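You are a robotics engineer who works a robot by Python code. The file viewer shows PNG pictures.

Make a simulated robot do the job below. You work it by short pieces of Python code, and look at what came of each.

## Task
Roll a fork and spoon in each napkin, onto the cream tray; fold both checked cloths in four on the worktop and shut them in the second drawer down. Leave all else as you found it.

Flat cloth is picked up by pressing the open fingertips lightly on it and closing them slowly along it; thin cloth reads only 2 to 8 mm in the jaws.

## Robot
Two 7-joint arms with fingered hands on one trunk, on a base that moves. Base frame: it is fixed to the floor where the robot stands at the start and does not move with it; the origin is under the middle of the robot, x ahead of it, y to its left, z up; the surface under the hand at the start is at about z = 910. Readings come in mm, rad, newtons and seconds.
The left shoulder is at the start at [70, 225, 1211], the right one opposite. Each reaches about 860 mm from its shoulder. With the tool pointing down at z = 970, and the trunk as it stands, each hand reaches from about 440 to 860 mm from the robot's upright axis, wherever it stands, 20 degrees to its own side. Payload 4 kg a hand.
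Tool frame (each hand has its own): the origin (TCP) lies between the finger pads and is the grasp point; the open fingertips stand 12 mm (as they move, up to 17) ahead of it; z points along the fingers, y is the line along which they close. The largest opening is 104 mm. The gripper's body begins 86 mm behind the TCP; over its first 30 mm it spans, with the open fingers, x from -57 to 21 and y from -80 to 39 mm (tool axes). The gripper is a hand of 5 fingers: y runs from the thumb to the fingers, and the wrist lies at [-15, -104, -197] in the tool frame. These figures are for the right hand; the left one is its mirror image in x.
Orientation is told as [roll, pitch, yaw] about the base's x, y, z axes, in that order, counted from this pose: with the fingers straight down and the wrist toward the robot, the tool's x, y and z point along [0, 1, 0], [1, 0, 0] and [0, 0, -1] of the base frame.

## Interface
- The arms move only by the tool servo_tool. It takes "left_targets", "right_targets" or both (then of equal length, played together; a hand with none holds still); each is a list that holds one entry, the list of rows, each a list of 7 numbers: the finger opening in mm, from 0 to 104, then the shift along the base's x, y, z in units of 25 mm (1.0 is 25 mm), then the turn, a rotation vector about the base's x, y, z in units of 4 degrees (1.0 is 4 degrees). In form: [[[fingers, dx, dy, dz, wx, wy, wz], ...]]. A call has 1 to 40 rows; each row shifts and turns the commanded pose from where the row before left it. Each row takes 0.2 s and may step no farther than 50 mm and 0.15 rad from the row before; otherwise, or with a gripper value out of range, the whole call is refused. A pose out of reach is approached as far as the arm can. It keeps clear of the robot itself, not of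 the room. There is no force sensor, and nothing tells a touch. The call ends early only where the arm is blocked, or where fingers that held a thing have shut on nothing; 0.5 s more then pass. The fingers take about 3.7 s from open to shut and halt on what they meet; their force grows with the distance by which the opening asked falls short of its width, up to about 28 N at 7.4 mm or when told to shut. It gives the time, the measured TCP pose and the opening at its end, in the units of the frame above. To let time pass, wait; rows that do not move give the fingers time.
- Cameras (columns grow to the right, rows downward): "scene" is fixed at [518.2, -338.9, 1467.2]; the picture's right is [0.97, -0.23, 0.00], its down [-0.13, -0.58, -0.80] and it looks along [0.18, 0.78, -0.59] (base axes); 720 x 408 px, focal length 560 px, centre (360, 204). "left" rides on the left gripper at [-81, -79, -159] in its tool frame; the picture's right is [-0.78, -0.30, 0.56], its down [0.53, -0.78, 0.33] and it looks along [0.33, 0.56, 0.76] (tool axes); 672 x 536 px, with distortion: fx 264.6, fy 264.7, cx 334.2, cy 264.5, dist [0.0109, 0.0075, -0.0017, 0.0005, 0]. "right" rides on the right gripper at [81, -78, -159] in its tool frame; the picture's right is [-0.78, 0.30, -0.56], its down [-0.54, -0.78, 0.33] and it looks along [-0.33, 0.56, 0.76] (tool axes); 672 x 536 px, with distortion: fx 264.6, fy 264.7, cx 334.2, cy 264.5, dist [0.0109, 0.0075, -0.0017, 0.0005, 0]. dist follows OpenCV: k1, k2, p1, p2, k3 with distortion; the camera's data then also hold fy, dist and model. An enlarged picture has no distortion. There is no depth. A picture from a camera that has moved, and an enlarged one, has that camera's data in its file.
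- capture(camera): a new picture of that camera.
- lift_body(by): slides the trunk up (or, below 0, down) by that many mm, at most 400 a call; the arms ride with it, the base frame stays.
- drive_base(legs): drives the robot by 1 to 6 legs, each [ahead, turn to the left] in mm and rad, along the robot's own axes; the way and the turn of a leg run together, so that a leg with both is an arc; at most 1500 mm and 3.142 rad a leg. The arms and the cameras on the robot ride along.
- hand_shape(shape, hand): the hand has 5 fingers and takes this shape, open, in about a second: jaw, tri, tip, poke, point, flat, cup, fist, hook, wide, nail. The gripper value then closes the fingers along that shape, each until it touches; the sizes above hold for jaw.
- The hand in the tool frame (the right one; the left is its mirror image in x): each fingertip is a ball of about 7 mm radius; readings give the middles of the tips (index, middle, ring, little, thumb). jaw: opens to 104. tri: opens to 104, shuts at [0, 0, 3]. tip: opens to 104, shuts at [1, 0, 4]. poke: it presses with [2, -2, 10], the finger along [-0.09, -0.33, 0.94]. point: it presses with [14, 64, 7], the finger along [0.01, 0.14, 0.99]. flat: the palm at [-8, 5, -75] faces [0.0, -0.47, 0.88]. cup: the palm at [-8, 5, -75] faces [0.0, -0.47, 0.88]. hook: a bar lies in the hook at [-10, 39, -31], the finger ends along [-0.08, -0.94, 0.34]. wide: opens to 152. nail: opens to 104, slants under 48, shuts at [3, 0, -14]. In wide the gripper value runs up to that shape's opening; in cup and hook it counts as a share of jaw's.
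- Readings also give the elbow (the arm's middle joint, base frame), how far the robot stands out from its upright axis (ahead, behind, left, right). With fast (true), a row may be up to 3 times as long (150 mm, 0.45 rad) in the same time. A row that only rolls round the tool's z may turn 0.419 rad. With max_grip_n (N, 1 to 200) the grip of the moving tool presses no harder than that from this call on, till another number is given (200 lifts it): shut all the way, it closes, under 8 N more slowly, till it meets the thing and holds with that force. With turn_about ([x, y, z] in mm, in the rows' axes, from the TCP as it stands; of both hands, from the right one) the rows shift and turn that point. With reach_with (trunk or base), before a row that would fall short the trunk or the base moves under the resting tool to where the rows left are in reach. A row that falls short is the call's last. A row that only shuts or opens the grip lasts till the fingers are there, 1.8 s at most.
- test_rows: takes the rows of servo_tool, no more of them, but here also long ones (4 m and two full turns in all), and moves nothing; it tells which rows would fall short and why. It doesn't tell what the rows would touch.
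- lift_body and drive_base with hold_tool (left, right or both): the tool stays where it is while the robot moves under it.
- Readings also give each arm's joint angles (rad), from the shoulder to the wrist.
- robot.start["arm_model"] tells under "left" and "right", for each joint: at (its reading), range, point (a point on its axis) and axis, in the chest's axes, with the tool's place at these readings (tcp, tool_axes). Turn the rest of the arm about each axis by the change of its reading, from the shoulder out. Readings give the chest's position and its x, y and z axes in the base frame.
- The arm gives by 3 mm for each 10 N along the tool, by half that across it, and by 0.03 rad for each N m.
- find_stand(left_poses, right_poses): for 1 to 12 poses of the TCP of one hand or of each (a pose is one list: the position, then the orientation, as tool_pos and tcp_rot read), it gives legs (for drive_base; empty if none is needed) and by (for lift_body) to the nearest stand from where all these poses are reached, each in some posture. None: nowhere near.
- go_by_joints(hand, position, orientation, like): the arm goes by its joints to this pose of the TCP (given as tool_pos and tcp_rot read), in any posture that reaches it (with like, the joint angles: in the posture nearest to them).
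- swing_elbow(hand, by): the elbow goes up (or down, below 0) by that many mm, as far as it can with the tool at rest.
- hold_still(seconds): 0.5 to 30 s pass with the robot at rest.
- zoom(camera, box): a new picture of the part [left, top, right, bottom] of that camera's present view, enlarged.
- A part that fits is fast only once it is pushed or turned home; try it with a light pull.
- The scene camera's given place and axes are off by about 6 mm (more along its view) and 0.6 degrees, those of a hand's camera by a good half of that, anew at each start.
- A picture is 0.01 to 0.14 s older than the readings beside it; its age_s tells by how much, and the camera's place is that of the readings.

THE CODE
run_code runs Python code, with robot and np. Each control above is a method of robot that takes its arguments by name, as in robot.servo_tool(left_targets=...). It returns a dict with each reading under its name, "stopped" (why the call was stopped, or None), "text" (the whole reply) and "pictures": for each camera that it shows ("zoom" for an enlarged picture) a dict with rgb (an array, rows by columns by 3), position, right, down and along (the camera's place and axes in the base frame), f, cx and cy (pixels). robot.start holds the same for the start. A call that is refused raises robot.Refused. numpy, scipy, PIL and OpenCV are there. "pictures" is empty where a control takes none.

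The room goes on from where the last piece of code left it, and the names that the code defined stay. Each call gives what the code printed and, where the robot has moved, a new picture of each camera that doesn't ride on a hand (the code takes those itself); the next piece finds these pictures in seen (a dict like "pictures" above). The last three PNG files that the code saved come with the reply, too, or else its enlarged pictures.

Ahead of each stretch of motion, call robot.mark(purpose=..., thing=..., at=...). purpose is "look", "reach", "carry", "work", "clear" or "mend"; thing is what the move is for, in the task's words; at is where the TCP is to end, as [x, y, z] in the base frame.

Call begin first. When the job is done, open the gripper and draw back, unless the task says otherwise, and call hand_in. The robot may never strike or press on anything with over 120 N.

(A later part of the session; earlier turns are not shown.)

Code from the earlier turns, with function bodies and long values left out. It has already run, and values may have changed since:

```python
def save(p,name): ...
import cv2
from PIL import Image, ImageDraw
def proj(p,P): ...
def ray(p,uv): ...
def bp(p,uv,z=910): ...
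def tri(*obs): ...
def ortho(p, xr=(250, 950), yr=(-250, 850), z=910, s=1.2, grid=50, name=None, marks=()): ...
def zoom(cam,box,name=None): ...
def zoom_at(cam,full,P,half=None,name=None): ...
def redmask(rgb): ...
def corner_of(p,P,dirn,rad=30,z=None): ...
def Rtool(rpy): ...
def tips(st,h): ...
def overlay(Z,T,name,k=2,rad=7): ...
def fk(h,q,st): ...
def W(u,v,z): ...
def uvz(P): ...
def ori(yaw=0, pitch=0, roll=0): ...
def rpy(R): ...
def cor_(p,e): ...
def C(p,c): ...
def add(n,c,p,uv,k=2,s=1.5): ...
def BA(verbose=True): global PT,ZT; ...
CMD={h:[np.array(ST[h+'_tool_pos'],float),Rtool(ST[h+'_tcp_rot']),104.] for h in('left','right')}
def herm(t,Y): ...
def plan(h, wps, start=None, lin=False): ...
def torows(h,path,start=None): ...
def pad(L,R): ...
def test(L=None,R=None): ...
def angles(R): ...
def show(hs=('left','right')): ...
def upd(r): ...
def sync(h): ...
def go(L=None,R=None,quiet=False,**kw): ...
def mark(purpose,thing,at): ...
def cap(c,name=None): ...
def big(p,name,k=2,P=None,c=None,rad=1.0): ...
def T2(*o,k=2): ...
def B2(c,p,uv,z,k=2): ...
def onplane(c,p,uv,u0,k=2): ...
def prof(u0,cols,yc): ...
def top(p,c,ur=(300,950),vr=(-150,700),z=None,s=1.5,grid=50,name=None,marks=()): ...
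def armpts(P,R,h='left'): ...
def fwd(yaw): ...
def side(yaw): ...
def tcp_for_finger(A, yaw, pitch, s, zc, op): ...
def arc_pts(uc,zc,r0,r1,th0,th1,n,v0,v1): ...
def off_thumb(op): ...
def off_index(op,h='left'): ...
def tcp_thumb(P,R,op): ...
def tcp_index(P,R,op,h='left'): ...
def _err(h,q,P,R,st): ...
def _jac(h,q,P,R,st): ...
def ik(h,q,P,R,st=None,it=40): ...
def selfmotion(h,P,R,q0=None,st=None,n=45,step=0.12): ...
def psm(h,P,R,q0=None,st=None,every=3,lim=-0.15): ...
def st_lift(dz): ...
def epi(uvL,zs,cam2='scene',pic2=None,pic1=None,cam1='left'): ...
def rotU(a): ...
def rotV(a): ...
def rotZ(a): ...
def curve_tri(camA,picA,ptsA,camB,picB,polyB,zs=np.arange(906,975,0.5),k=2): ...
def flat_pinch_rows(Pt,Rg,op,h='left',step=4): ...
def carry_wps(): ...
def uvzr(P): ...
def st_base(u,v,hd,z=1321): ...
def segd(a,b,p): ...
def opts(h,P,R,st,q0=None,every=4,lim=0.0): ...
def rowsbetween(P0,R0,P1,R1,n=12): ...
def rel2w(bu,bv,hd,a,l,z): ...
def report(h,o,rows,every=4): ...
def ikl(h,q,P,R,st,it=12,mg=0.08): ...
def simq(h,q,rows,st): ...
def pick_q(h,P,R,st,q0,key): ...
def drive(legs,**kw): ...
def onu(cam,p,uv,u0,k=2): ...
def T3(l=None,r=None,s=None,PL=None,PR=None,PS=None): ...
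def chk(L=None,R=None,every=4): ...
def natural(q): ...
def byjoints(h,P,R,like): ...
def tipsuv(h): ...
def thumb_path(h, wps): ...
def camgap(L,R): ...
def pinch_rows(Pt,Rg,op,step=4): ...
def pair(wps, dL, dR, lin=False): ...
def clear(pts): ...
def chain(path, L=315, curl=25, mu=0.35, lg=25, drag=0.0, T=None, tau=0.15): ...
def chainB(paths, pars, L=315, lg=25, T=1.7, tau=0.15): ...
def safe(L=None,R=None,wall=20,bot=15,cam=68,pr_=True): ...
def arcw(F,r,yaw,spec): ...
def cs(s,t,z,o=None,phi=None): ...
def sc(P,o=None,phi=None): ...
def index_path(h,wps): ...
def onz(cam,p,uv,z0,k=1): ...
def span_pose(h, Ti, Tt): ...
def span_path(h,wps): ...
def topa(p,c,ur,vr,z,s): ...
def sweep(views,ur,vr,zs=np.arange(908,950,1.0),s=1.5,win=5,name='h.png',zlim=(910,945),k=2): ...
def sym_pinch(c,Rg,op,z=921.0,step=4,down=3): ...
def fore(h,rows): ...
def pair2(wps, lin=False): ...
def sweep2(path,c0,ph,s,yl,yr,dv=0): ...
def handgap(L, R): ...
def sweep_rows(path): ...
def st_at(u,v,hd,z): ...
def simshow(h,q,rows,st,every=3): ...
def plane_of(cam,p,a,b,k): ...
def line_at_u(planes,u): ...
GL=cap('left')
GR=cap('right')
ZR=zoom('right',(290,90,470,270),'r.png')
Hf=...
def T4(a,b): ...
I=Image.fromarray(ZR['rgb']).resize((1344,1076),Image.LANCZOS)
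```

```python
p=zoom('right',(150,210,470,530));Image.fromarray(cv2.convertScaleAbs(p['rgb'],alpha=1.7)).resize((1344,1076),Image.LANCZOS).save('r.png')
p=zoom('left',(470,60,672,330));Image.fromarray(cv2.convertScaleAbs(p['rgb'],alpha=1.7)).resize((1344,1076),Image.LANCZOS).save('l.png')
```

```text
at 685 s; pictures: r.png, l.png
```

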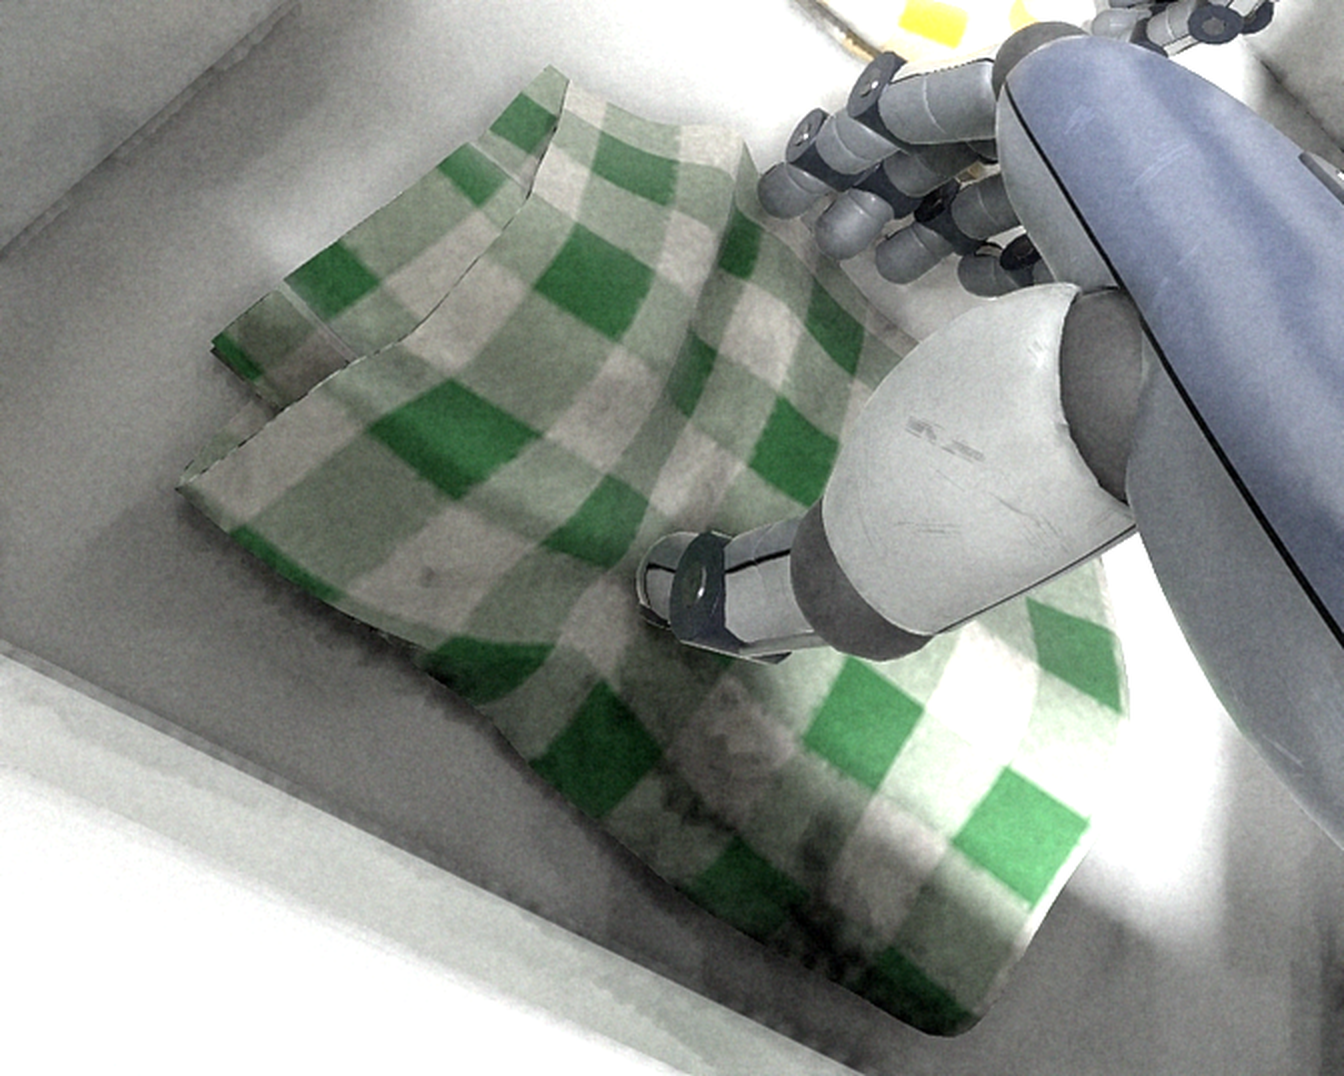

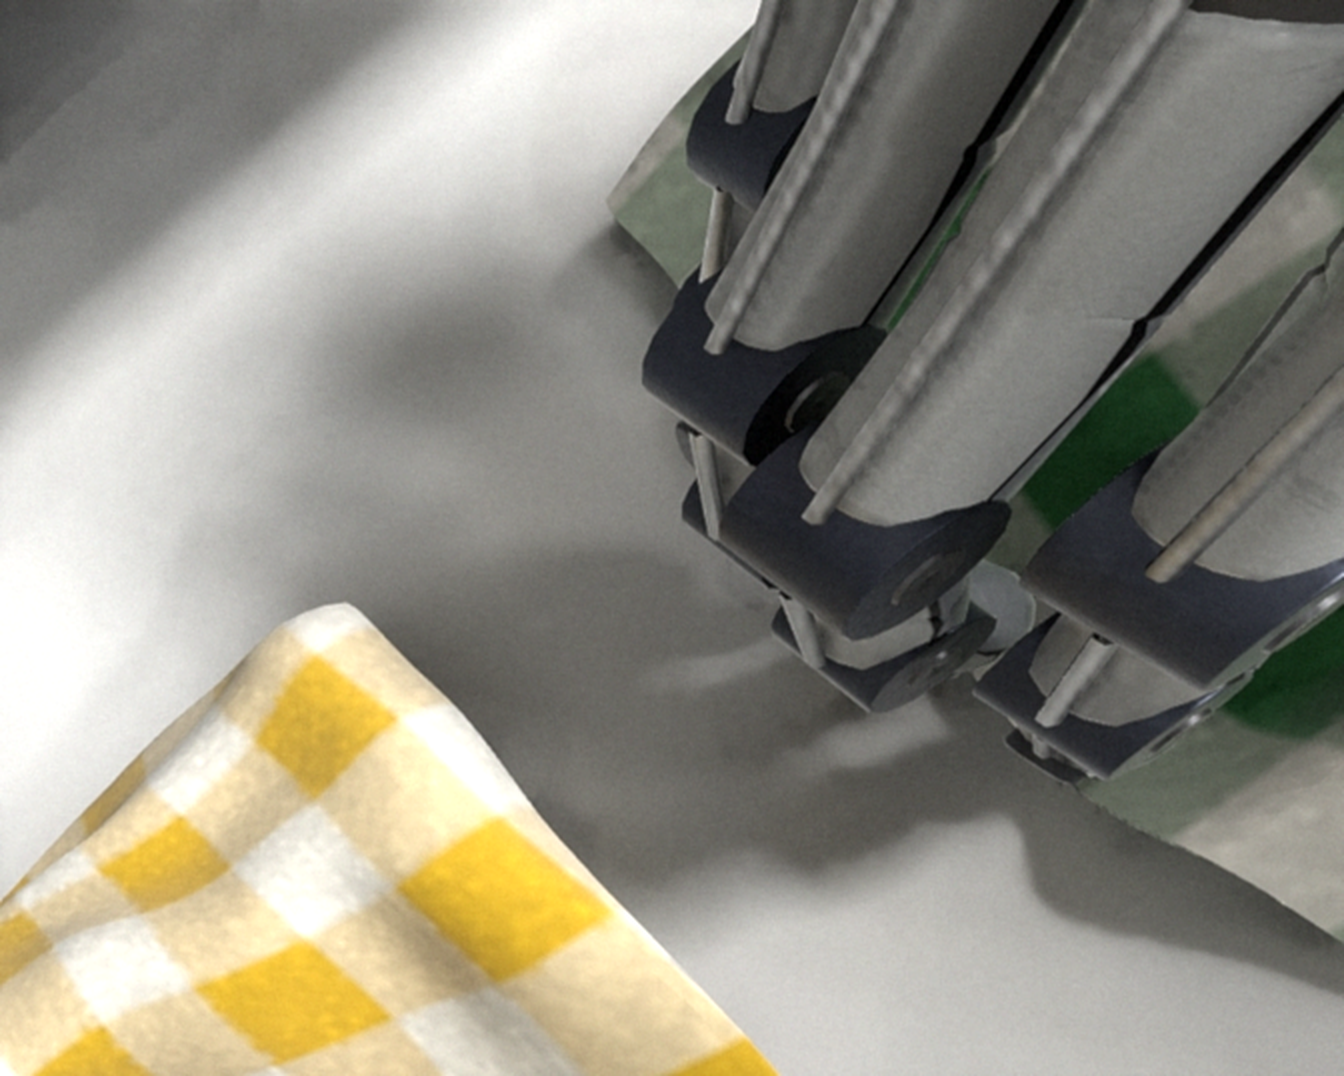

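```python
Rl=ori(0,-0.5)
L5=[(W(266,464,637.6),Rl,72)]+[(W(266-(o-72)/2,464,637.6),Rl,o) for o in (77,82,87,92,97,101,104,104)]
safe(L5,None)
mark('work','yellow checked cloth',W(250,464,637.6))
go(L5,None)
print(tipsuv('left'))
GL=cap('left');GR=cap('right');GS=cap('scene')
big(GL,'l.png',2);ZR=zoom('right',(280,80,470,270));Image.fromarray(ZR['rgb']).resize((1344,1076),Image.LANCZOS).save('r.png');top(GL,'left',(100,400),(300,600),z=628,s=3,grid=25,name='s.png')
```

```text
[('left', array([562.,  76., 999.]), np.float64(0.0), np.float64(0.78), array([-154.,  514.,  915.]))] cam 198
left uvz [249.2 464.  636.5] ypr [-0.1 -0.4 -0. ] gap 96.8 | err [-0.8  0.  -1.1] [-0.   0.1 -0.1] | elbow uvz [-153.8  514.3  915. ] q [0.16, 0.39, -0.37, 1.33, 0.3, -0.72, 0.21]
clock 686.5 base [-273.4, 128.1, 0.22] chest z 1215.8
[[302.9 458.3 633. ]
 [308.8 475.5 632.8]
 [309.1 491.4 636.8]
 [306.  506.5 655.6]
 [190.3 464.2 635.1]]
at 688 s; pictures: scene, l.png, r.png, s.png
```

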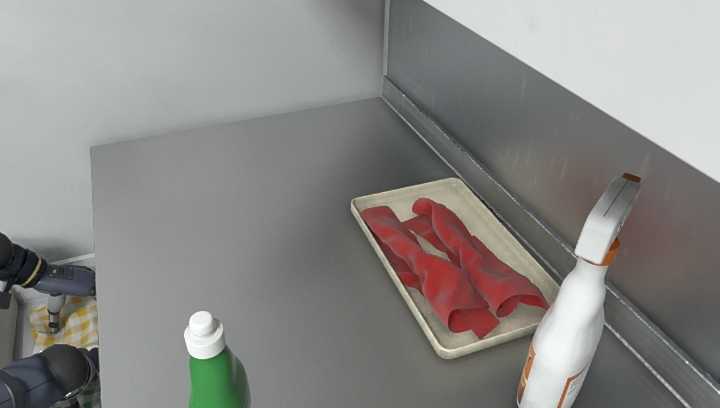

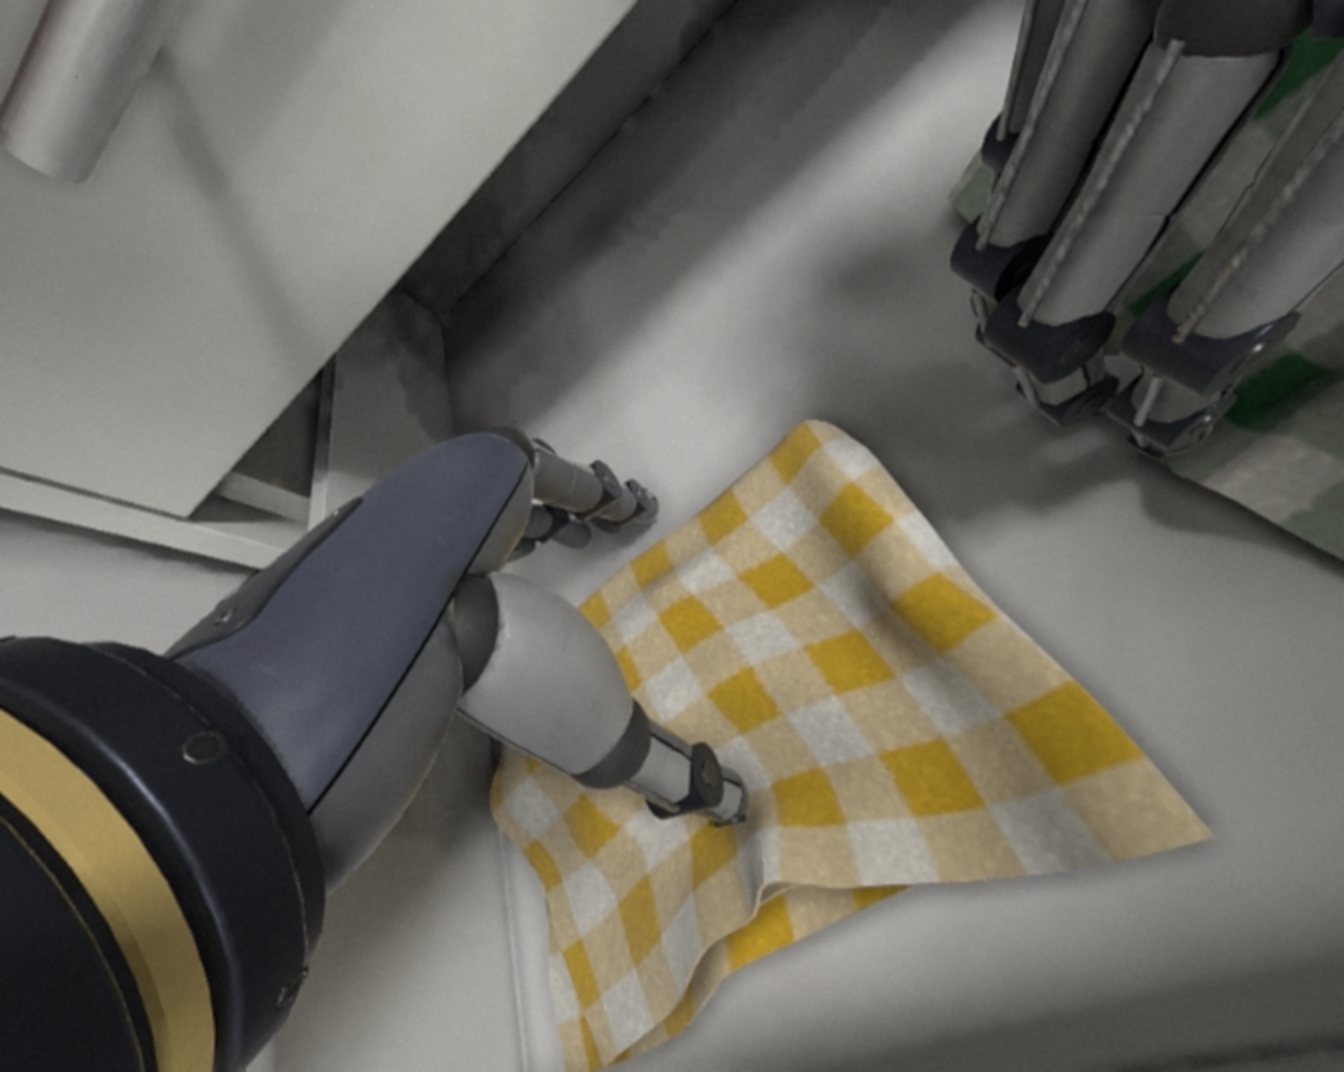

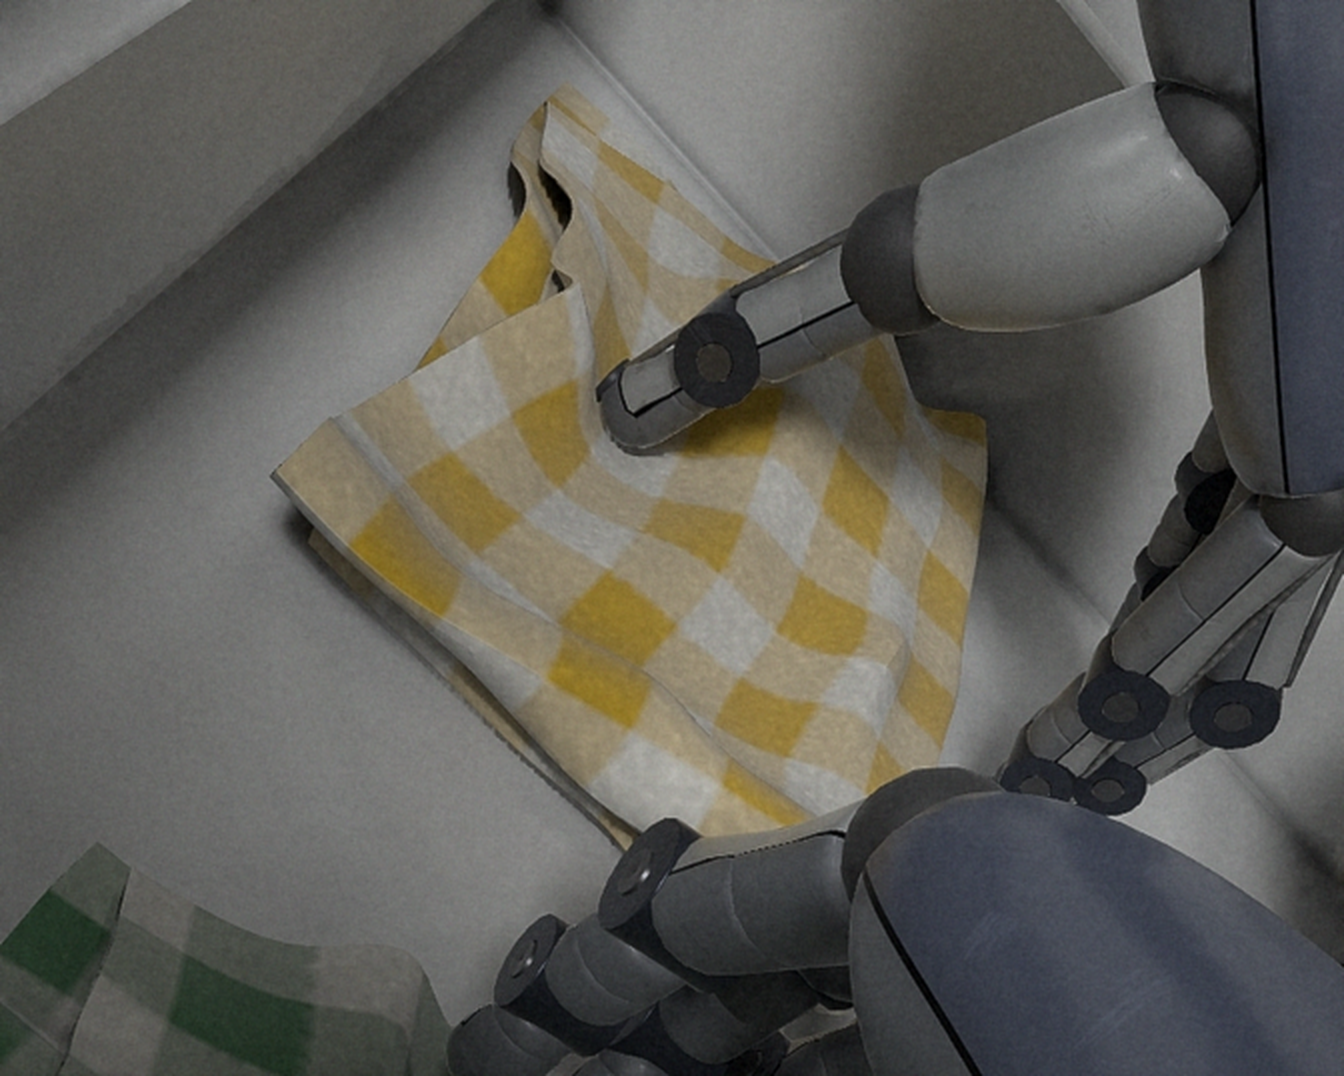

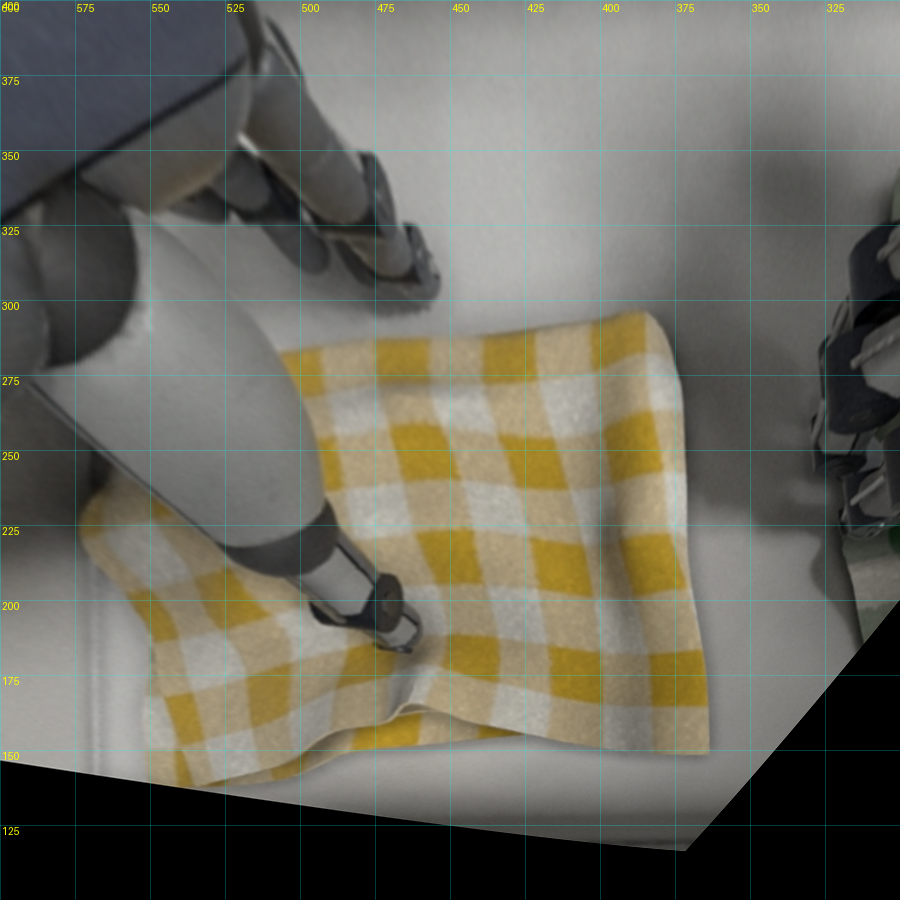

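```python
L6=plan('left',[(W(250,464,660),None,104,2),(W(240,445,765),None,80,5)])
R6=plan('right',[(W(235,274,662),ori(96,-0.5),72,2),(W(222,255,765),ori(75,-0.5),60,5)])
safe(L6,R6);print(handgap(L6,R6));chk(L6,R6,2)
mark('clear','both checked cloths',W(240,445,765))
go(L6,R6)
GL=cap('left');GR=cap('right');GS=cap('scene')
big(GL,'l.png',2);big(GR,'r.png',2);zoom('scene',(0,250,170,408),'s.png')
```

```text
[('left', array([548.,  53., 999.]), np.float64(0.0), np.float64(0.73), array([-165.,  537.,  924.])), ('right', array([215., 436., 999.]), np.float64(0.0), np.float64(0.44), array([ 122., -128., 1073.]))] cam 169
75
left
  tcp [250. 464. 660.] elb [-158.  520.  917.] wr [144. 479. 856.] q [ 0.2  0.4 -0.4  1.4  0.3 -0.8  0.2] m 0.81 j2 e 0.000 gaps [566.  70. 999.]
  tcp [246. 457. 707.] elb [-165.  530.  920.] wr [140. 472. 903.] q [ 0.1  0.4 -0.3  1.6  0.3 -0.9  0.3] m 0.84 j2 e 0.000 gaps [557.  60. 999.]
  tcp [241. 447. 756.] elb [-165.  536.  924.] wr [135. 462. 953.] q [ 0.1  0.5 -0.3  1.8  0.3 -1.1  0.3] m 0.76 j4 e 0.000 gaps [549.  54. 999.]
  tcp [240. 445. 765.] elb [-165.  537.  924.] wr [134. 460. 961.] q [ 0.1  0.5 -0.3  1.8  0.3 -1.1  0.3] m 0.73 j4 e 0.000 gaps [548.  53. 999.]
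right
  tcp [235. 274. 662.] elb [  88.  -41. 1007.] wr [261. 170. 858.] q [ 0.9  0.1 -1.5  0.8  1.7 -0.7 -1.2] m 0.48 j2 e 0.000 gaps [229. 436. 999.]
  tcp [230. 267. 708.] elb [ 108.  -87. 1036.] wr [241. 161. 904.] q [ 1.   0.2 -1.7  1.1  1.6 -0.6 -0.7] m 0.63 j2 e 0.000 gaps [218. 445. 999.]
  tcp [223. 257. 756.] elb [ 122. -122. 1071.] wr [214. 150. 953.] q [ 1.1  0.3 -1.7  1.4  1.2 -0.6 -0.1] m 0.74 j2 e 0.000 gaps [216. 456. 999.]
  tcp [222. 255. 765.] elb [ 122. -128. 1073.] wr [209. 149. 961.] q [ 1.1  0.4 -1.7  1.5  1.1 -0.6  0. ] m 0.76 j2 e 0.000 gaps [218. 457. 999.]
left uvz [239.7 445.3 763.7] ypr [-0.1 -0.5  0. ] gap 83.7 | err [-0.3  0.3 -1.3] [ 0.  -0.  -0.1] | elbow uvz [-164.9  537.9  924. ] q [0.14, 0.47, -0.32, 1.78, 0.3, -1.12, 0.31]
right uvz [221.6 254.9 764.2] ypr [74.8 -0.8 -0.3] gap 60.5 | err [-0.4 -0.1 -0.8] [ 0.3 -0.3 -0.2] | elbow uvz [ 121.8 -129.3 1072. ] q [1.11, 0.36, -1.73, 1.49, 1.1, -0.57, 0.05]
clock 689.6 base [-273.4, 128.1, 0.22] chest z 1215.9
at 690 s; pictures: scene, l.png, r.png, s.png
```

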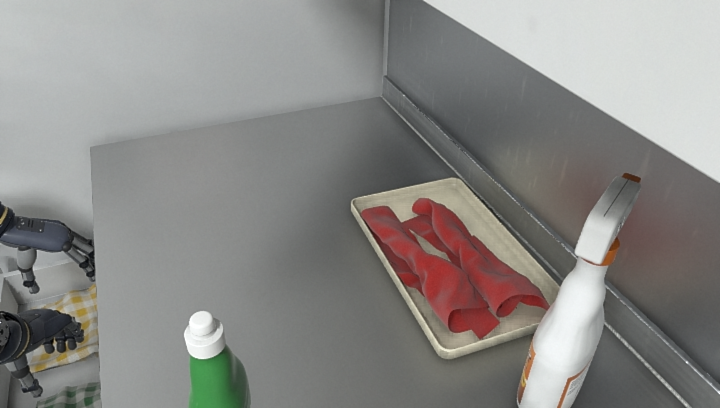

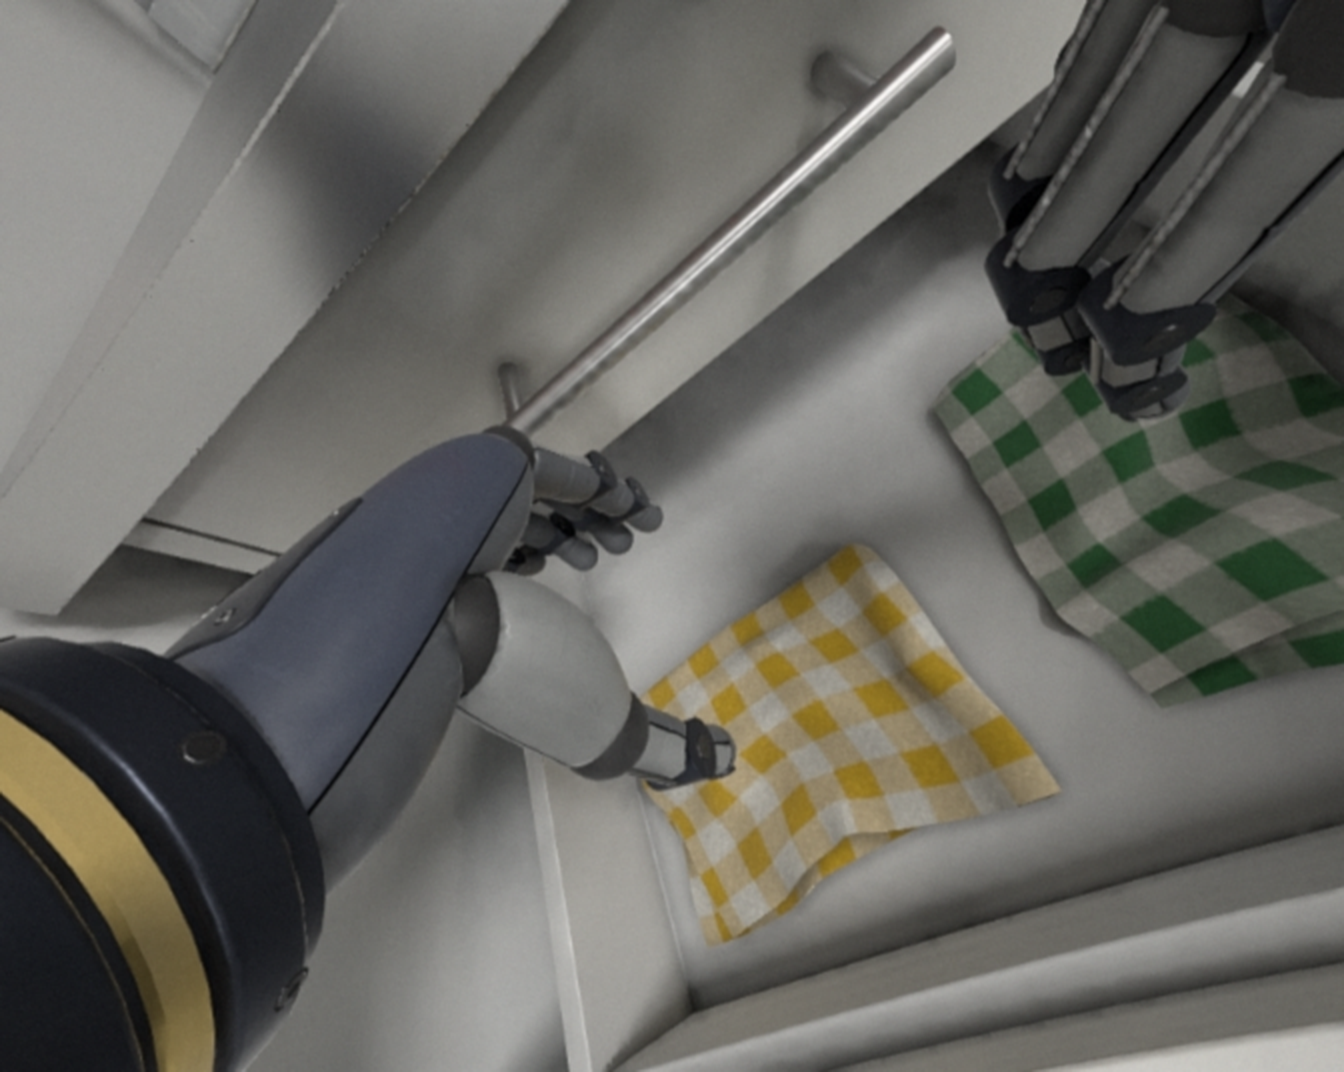

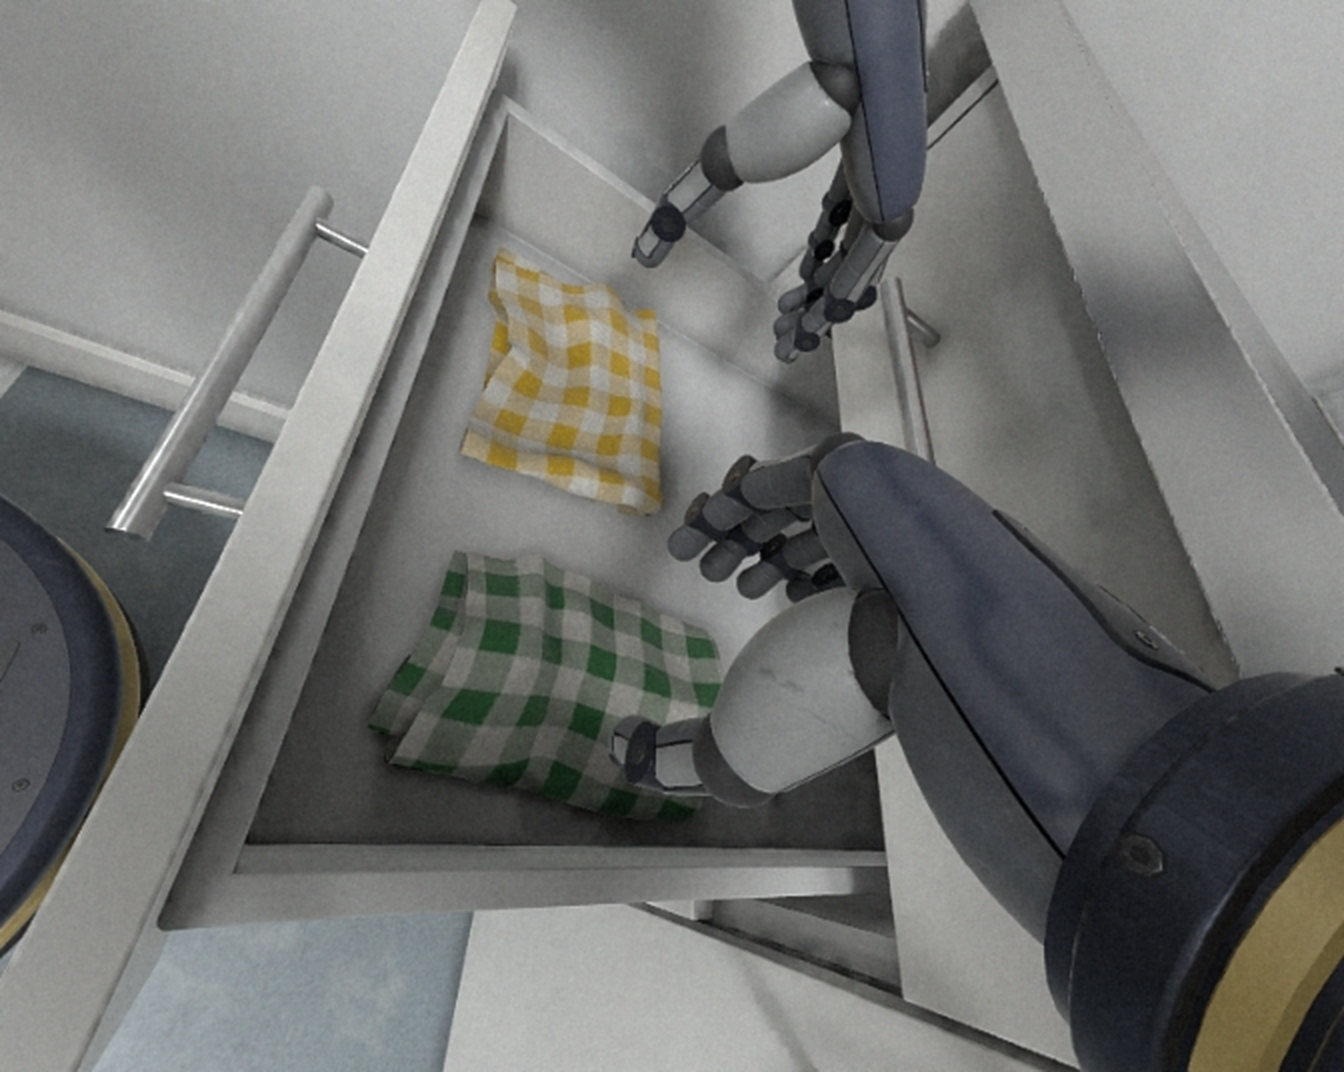

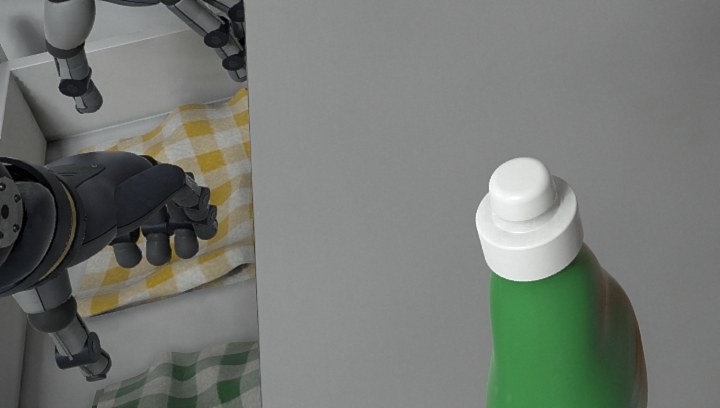

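```python
top(GR,'right',(100,400),(160,600),z=630,s=2.8,grid=25,name='r.png');top(GL,'left',(100,400),(160,600),z=630,s=2.8,grid=25,name='l.png')
p=zoom('right',(170,250,390,430));Image.fromarray(cv2.convertScaleAbs(p['rgb'],alpha=1.6)).resize((1344,1076),Image.LANCZOS).save('s.png')
for n,a,b in [('y nr',(1060,792),(462,453)),('y nl',(708,945),(502,248)),('y fr',(860,545),(652,512)),('g corner low',(1163,706),(455,551)),('g corner top',(1152,692),(468,556)),('g far',(935,410),(706,630)),('g sq',(1160,622),(503,588)),('g sq2',(1275,575),(503,635)),('g sq3',(1185,515),(560,652)),('g sq4',(1090,565),(553,600)),('g sq5',(1130,460),(602,662)),('g sq6',(1205,422),(585,722))]:
    print(n,T3(l=a,r=b))
```

```text
y nr (array([150.9, 366.1, 643.6]), array([0.5, 0.5]))
y nl (array([138.4, 553.9, 624. ]), array([0.3, 0.3]))
y fr (array([283.5, 381.3, 635.4]), array([1.2, 1.2]))
g corner low (array([165.3, 316.3, 624.4]), array([0.2, 0.2]))
g corner top (array([171.9, 315.8, 624.5]), array([0.7, 0.7]))
g far (array([333.9, 308.5, 634.8]), array([0.9, 0.9]))
g sq (array([192.3, 299. , 636. ]), array([0.4, 0.4]))
g sq2 (array([190.9, 268.4, 657.9]), array([1.5, 1.5]))
g sq3 (array([224.4, 269. , 648.3]), array([2.6, 2.6]))
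g sq4 (array([224.5, 302.2, 629.3]), array([0.2, 0.2]))
g sq5 (array([252.1, 268.2, 648.6]), array([0.6, 0.6]))
g sq6 (array([253.9, 236.7, 637.4]), array([0.9, 0.9]))
at 690 s; pictures: r.png, l.png, s.png
```

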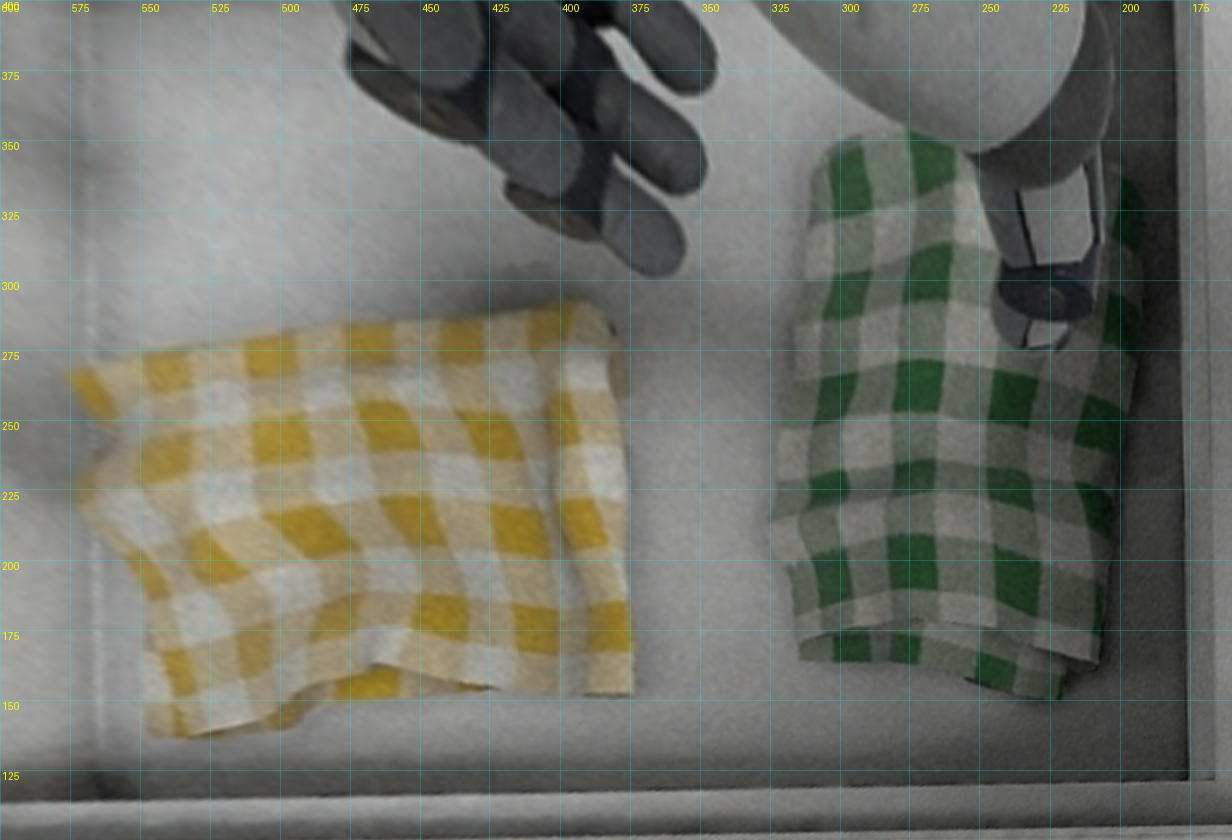

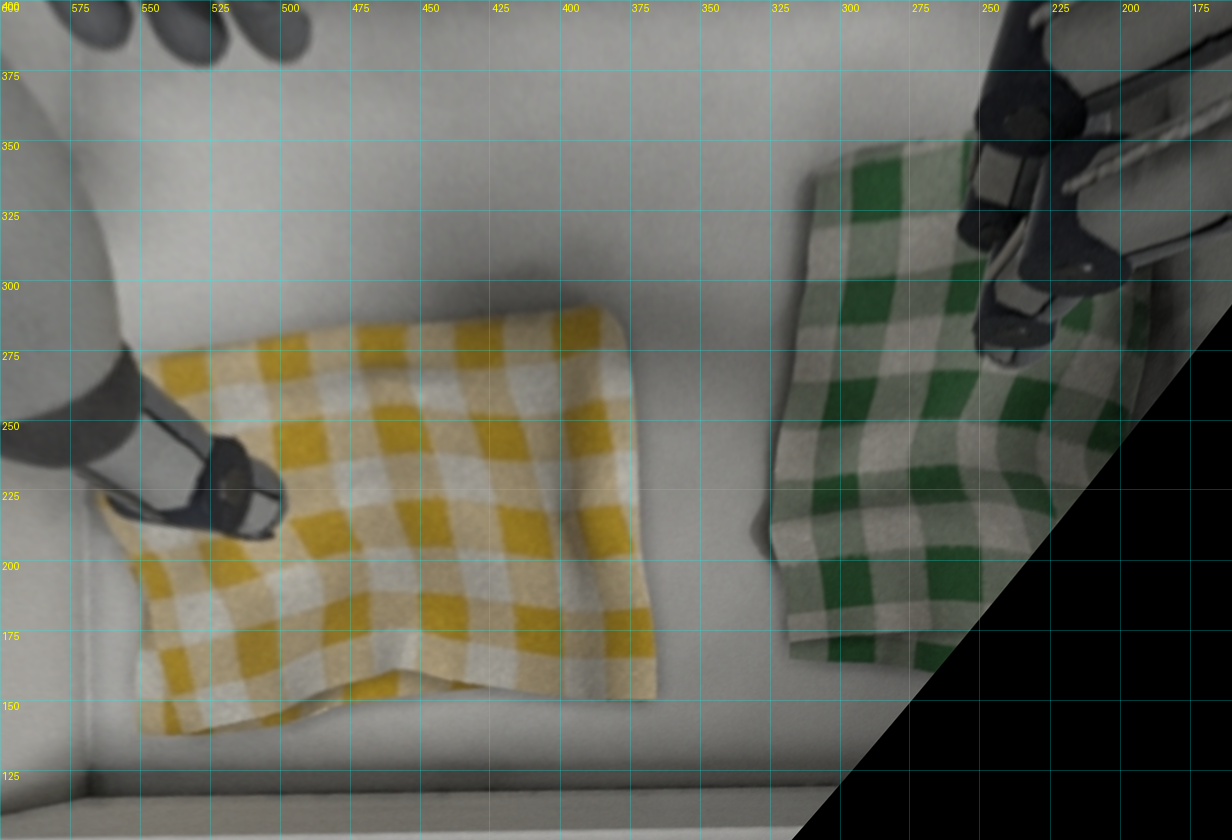

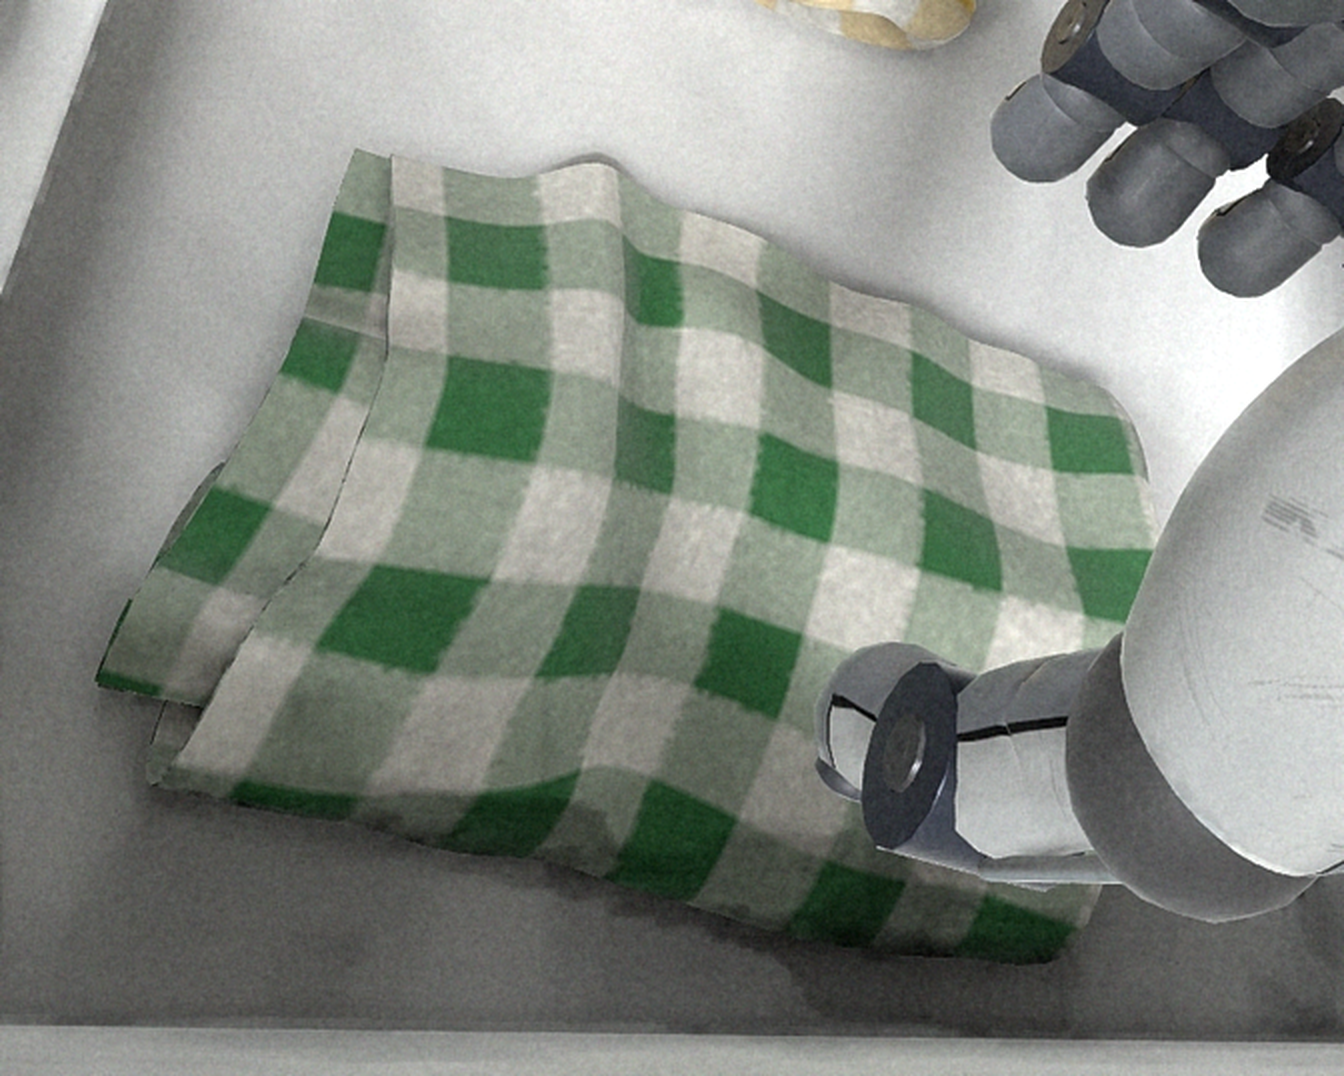

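```python
Rr=ori(92,-0.5)
c=np.array([236,263.])
R7=plan('right',[(W(c[0]-1,c[1],675),ori(90,-0.5),55,4),(W(c[0],c[1],645),Rr,55,2),(W(c[0],c[1],637),Rr,55,2)])
for o in (55,60,65,70,75,80,80): R7.append((W(c[0],c[1]+(o-55)/2,637),Rr,o))
safe(None,R7);print(handgap([CMD['left']],R7));chk(None,R7,3)
mark('work','green checked cloth',R7[-1][0])
go(None,R7)
print(tipsuv('right'))
GL=cap('left');GR=cap('right');GS=cap('scene')
top(GL,'left',(100,400),(160,450),z=630,s=2.8,grid=25,name='l.png');top(GR,'right',(100,400),(160,450),z=630,s=2.8,grid=25,name='s.png')
p=zoom('right',(150,210,470,530));Image.fromarray(cv2.convertScaleAbs(p['rgb'],alpha=1.7)).resize((1344,1076),Image.LANCZOS).save('r.png')
```

```text
[('right', array([213., 436., 999.]), np.float64(0.0), np.float64(0.44), array([  83.,  -26., 1002.]))] cam 170
83
right
  tcp [233. 262. 699.] elb [ 113.  -86. 1044.] wr [242. 155. 895.] q [ 1.   0.2 -1.8  1.1  1.6 -0.5 -0.7] m 0.62 j2 e 0.000 gaps [214. 451. 999.]
  tcp [236. 263. 645.] elb [  88.  -46. 1007.] wr [255. 157. 841.] q [ 0.9  0.1 -1.6  0.8  1.8 -0.6 -1.2] m 0.50 j2 e 0.000 gaps [228. 449. 999.]
  tcp [236. 263. 637.] elb [  84.  -40. 1002.] wr [255. 157. 833.] q [ 0.9  0.1 -1.6  0.8  1.8 -0.6 -1.2] m 0.48 j2 e 0.000 gaps [231. 449. 999.]
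  tcp [236. 270. 637.] elb [  83.  -32. 1002.] wr [255. 165. 833.] q [ 0.9  0.1 -1.6  0.7  1.8 -0.6 -1.2] m 0.45 j2 e 0.000 gaps [236. 441. 999.]
  tcp [236. 276. 637.] elb [  83.  -26. 1002.] wr [255. 170. 833.] q [ 0.9  0.  -1.6  0.7  1.8 -0.6 -1.2] m 0.44 j2 e 0.000 gaps [239. 436. 999.]
right uvz [236.  276.9 637.6] ypr [92.  -0.  -0.1] gap 82.1 | err [-0.   1.4  0.6] [-0.5 -0.2 -0. ] | elbow uvz [ 80.6 -24.3 999. ] q [0.86, 0.03, -1.56, 0.71, 1.76, -0.64, -1.18]
clock 693.1 base [-273.4, 128.1, 0.22] chest z 1215.9
[[228.6 323.6 633.5]
 [245.1 324.1 633.3]
 [262.1 325.9 636.2]
 [276.6 326.7 651.9]
 [239.3 224.1 634.5]]
at 693 s; pictures: scene, l.png, s.png, r.png
```

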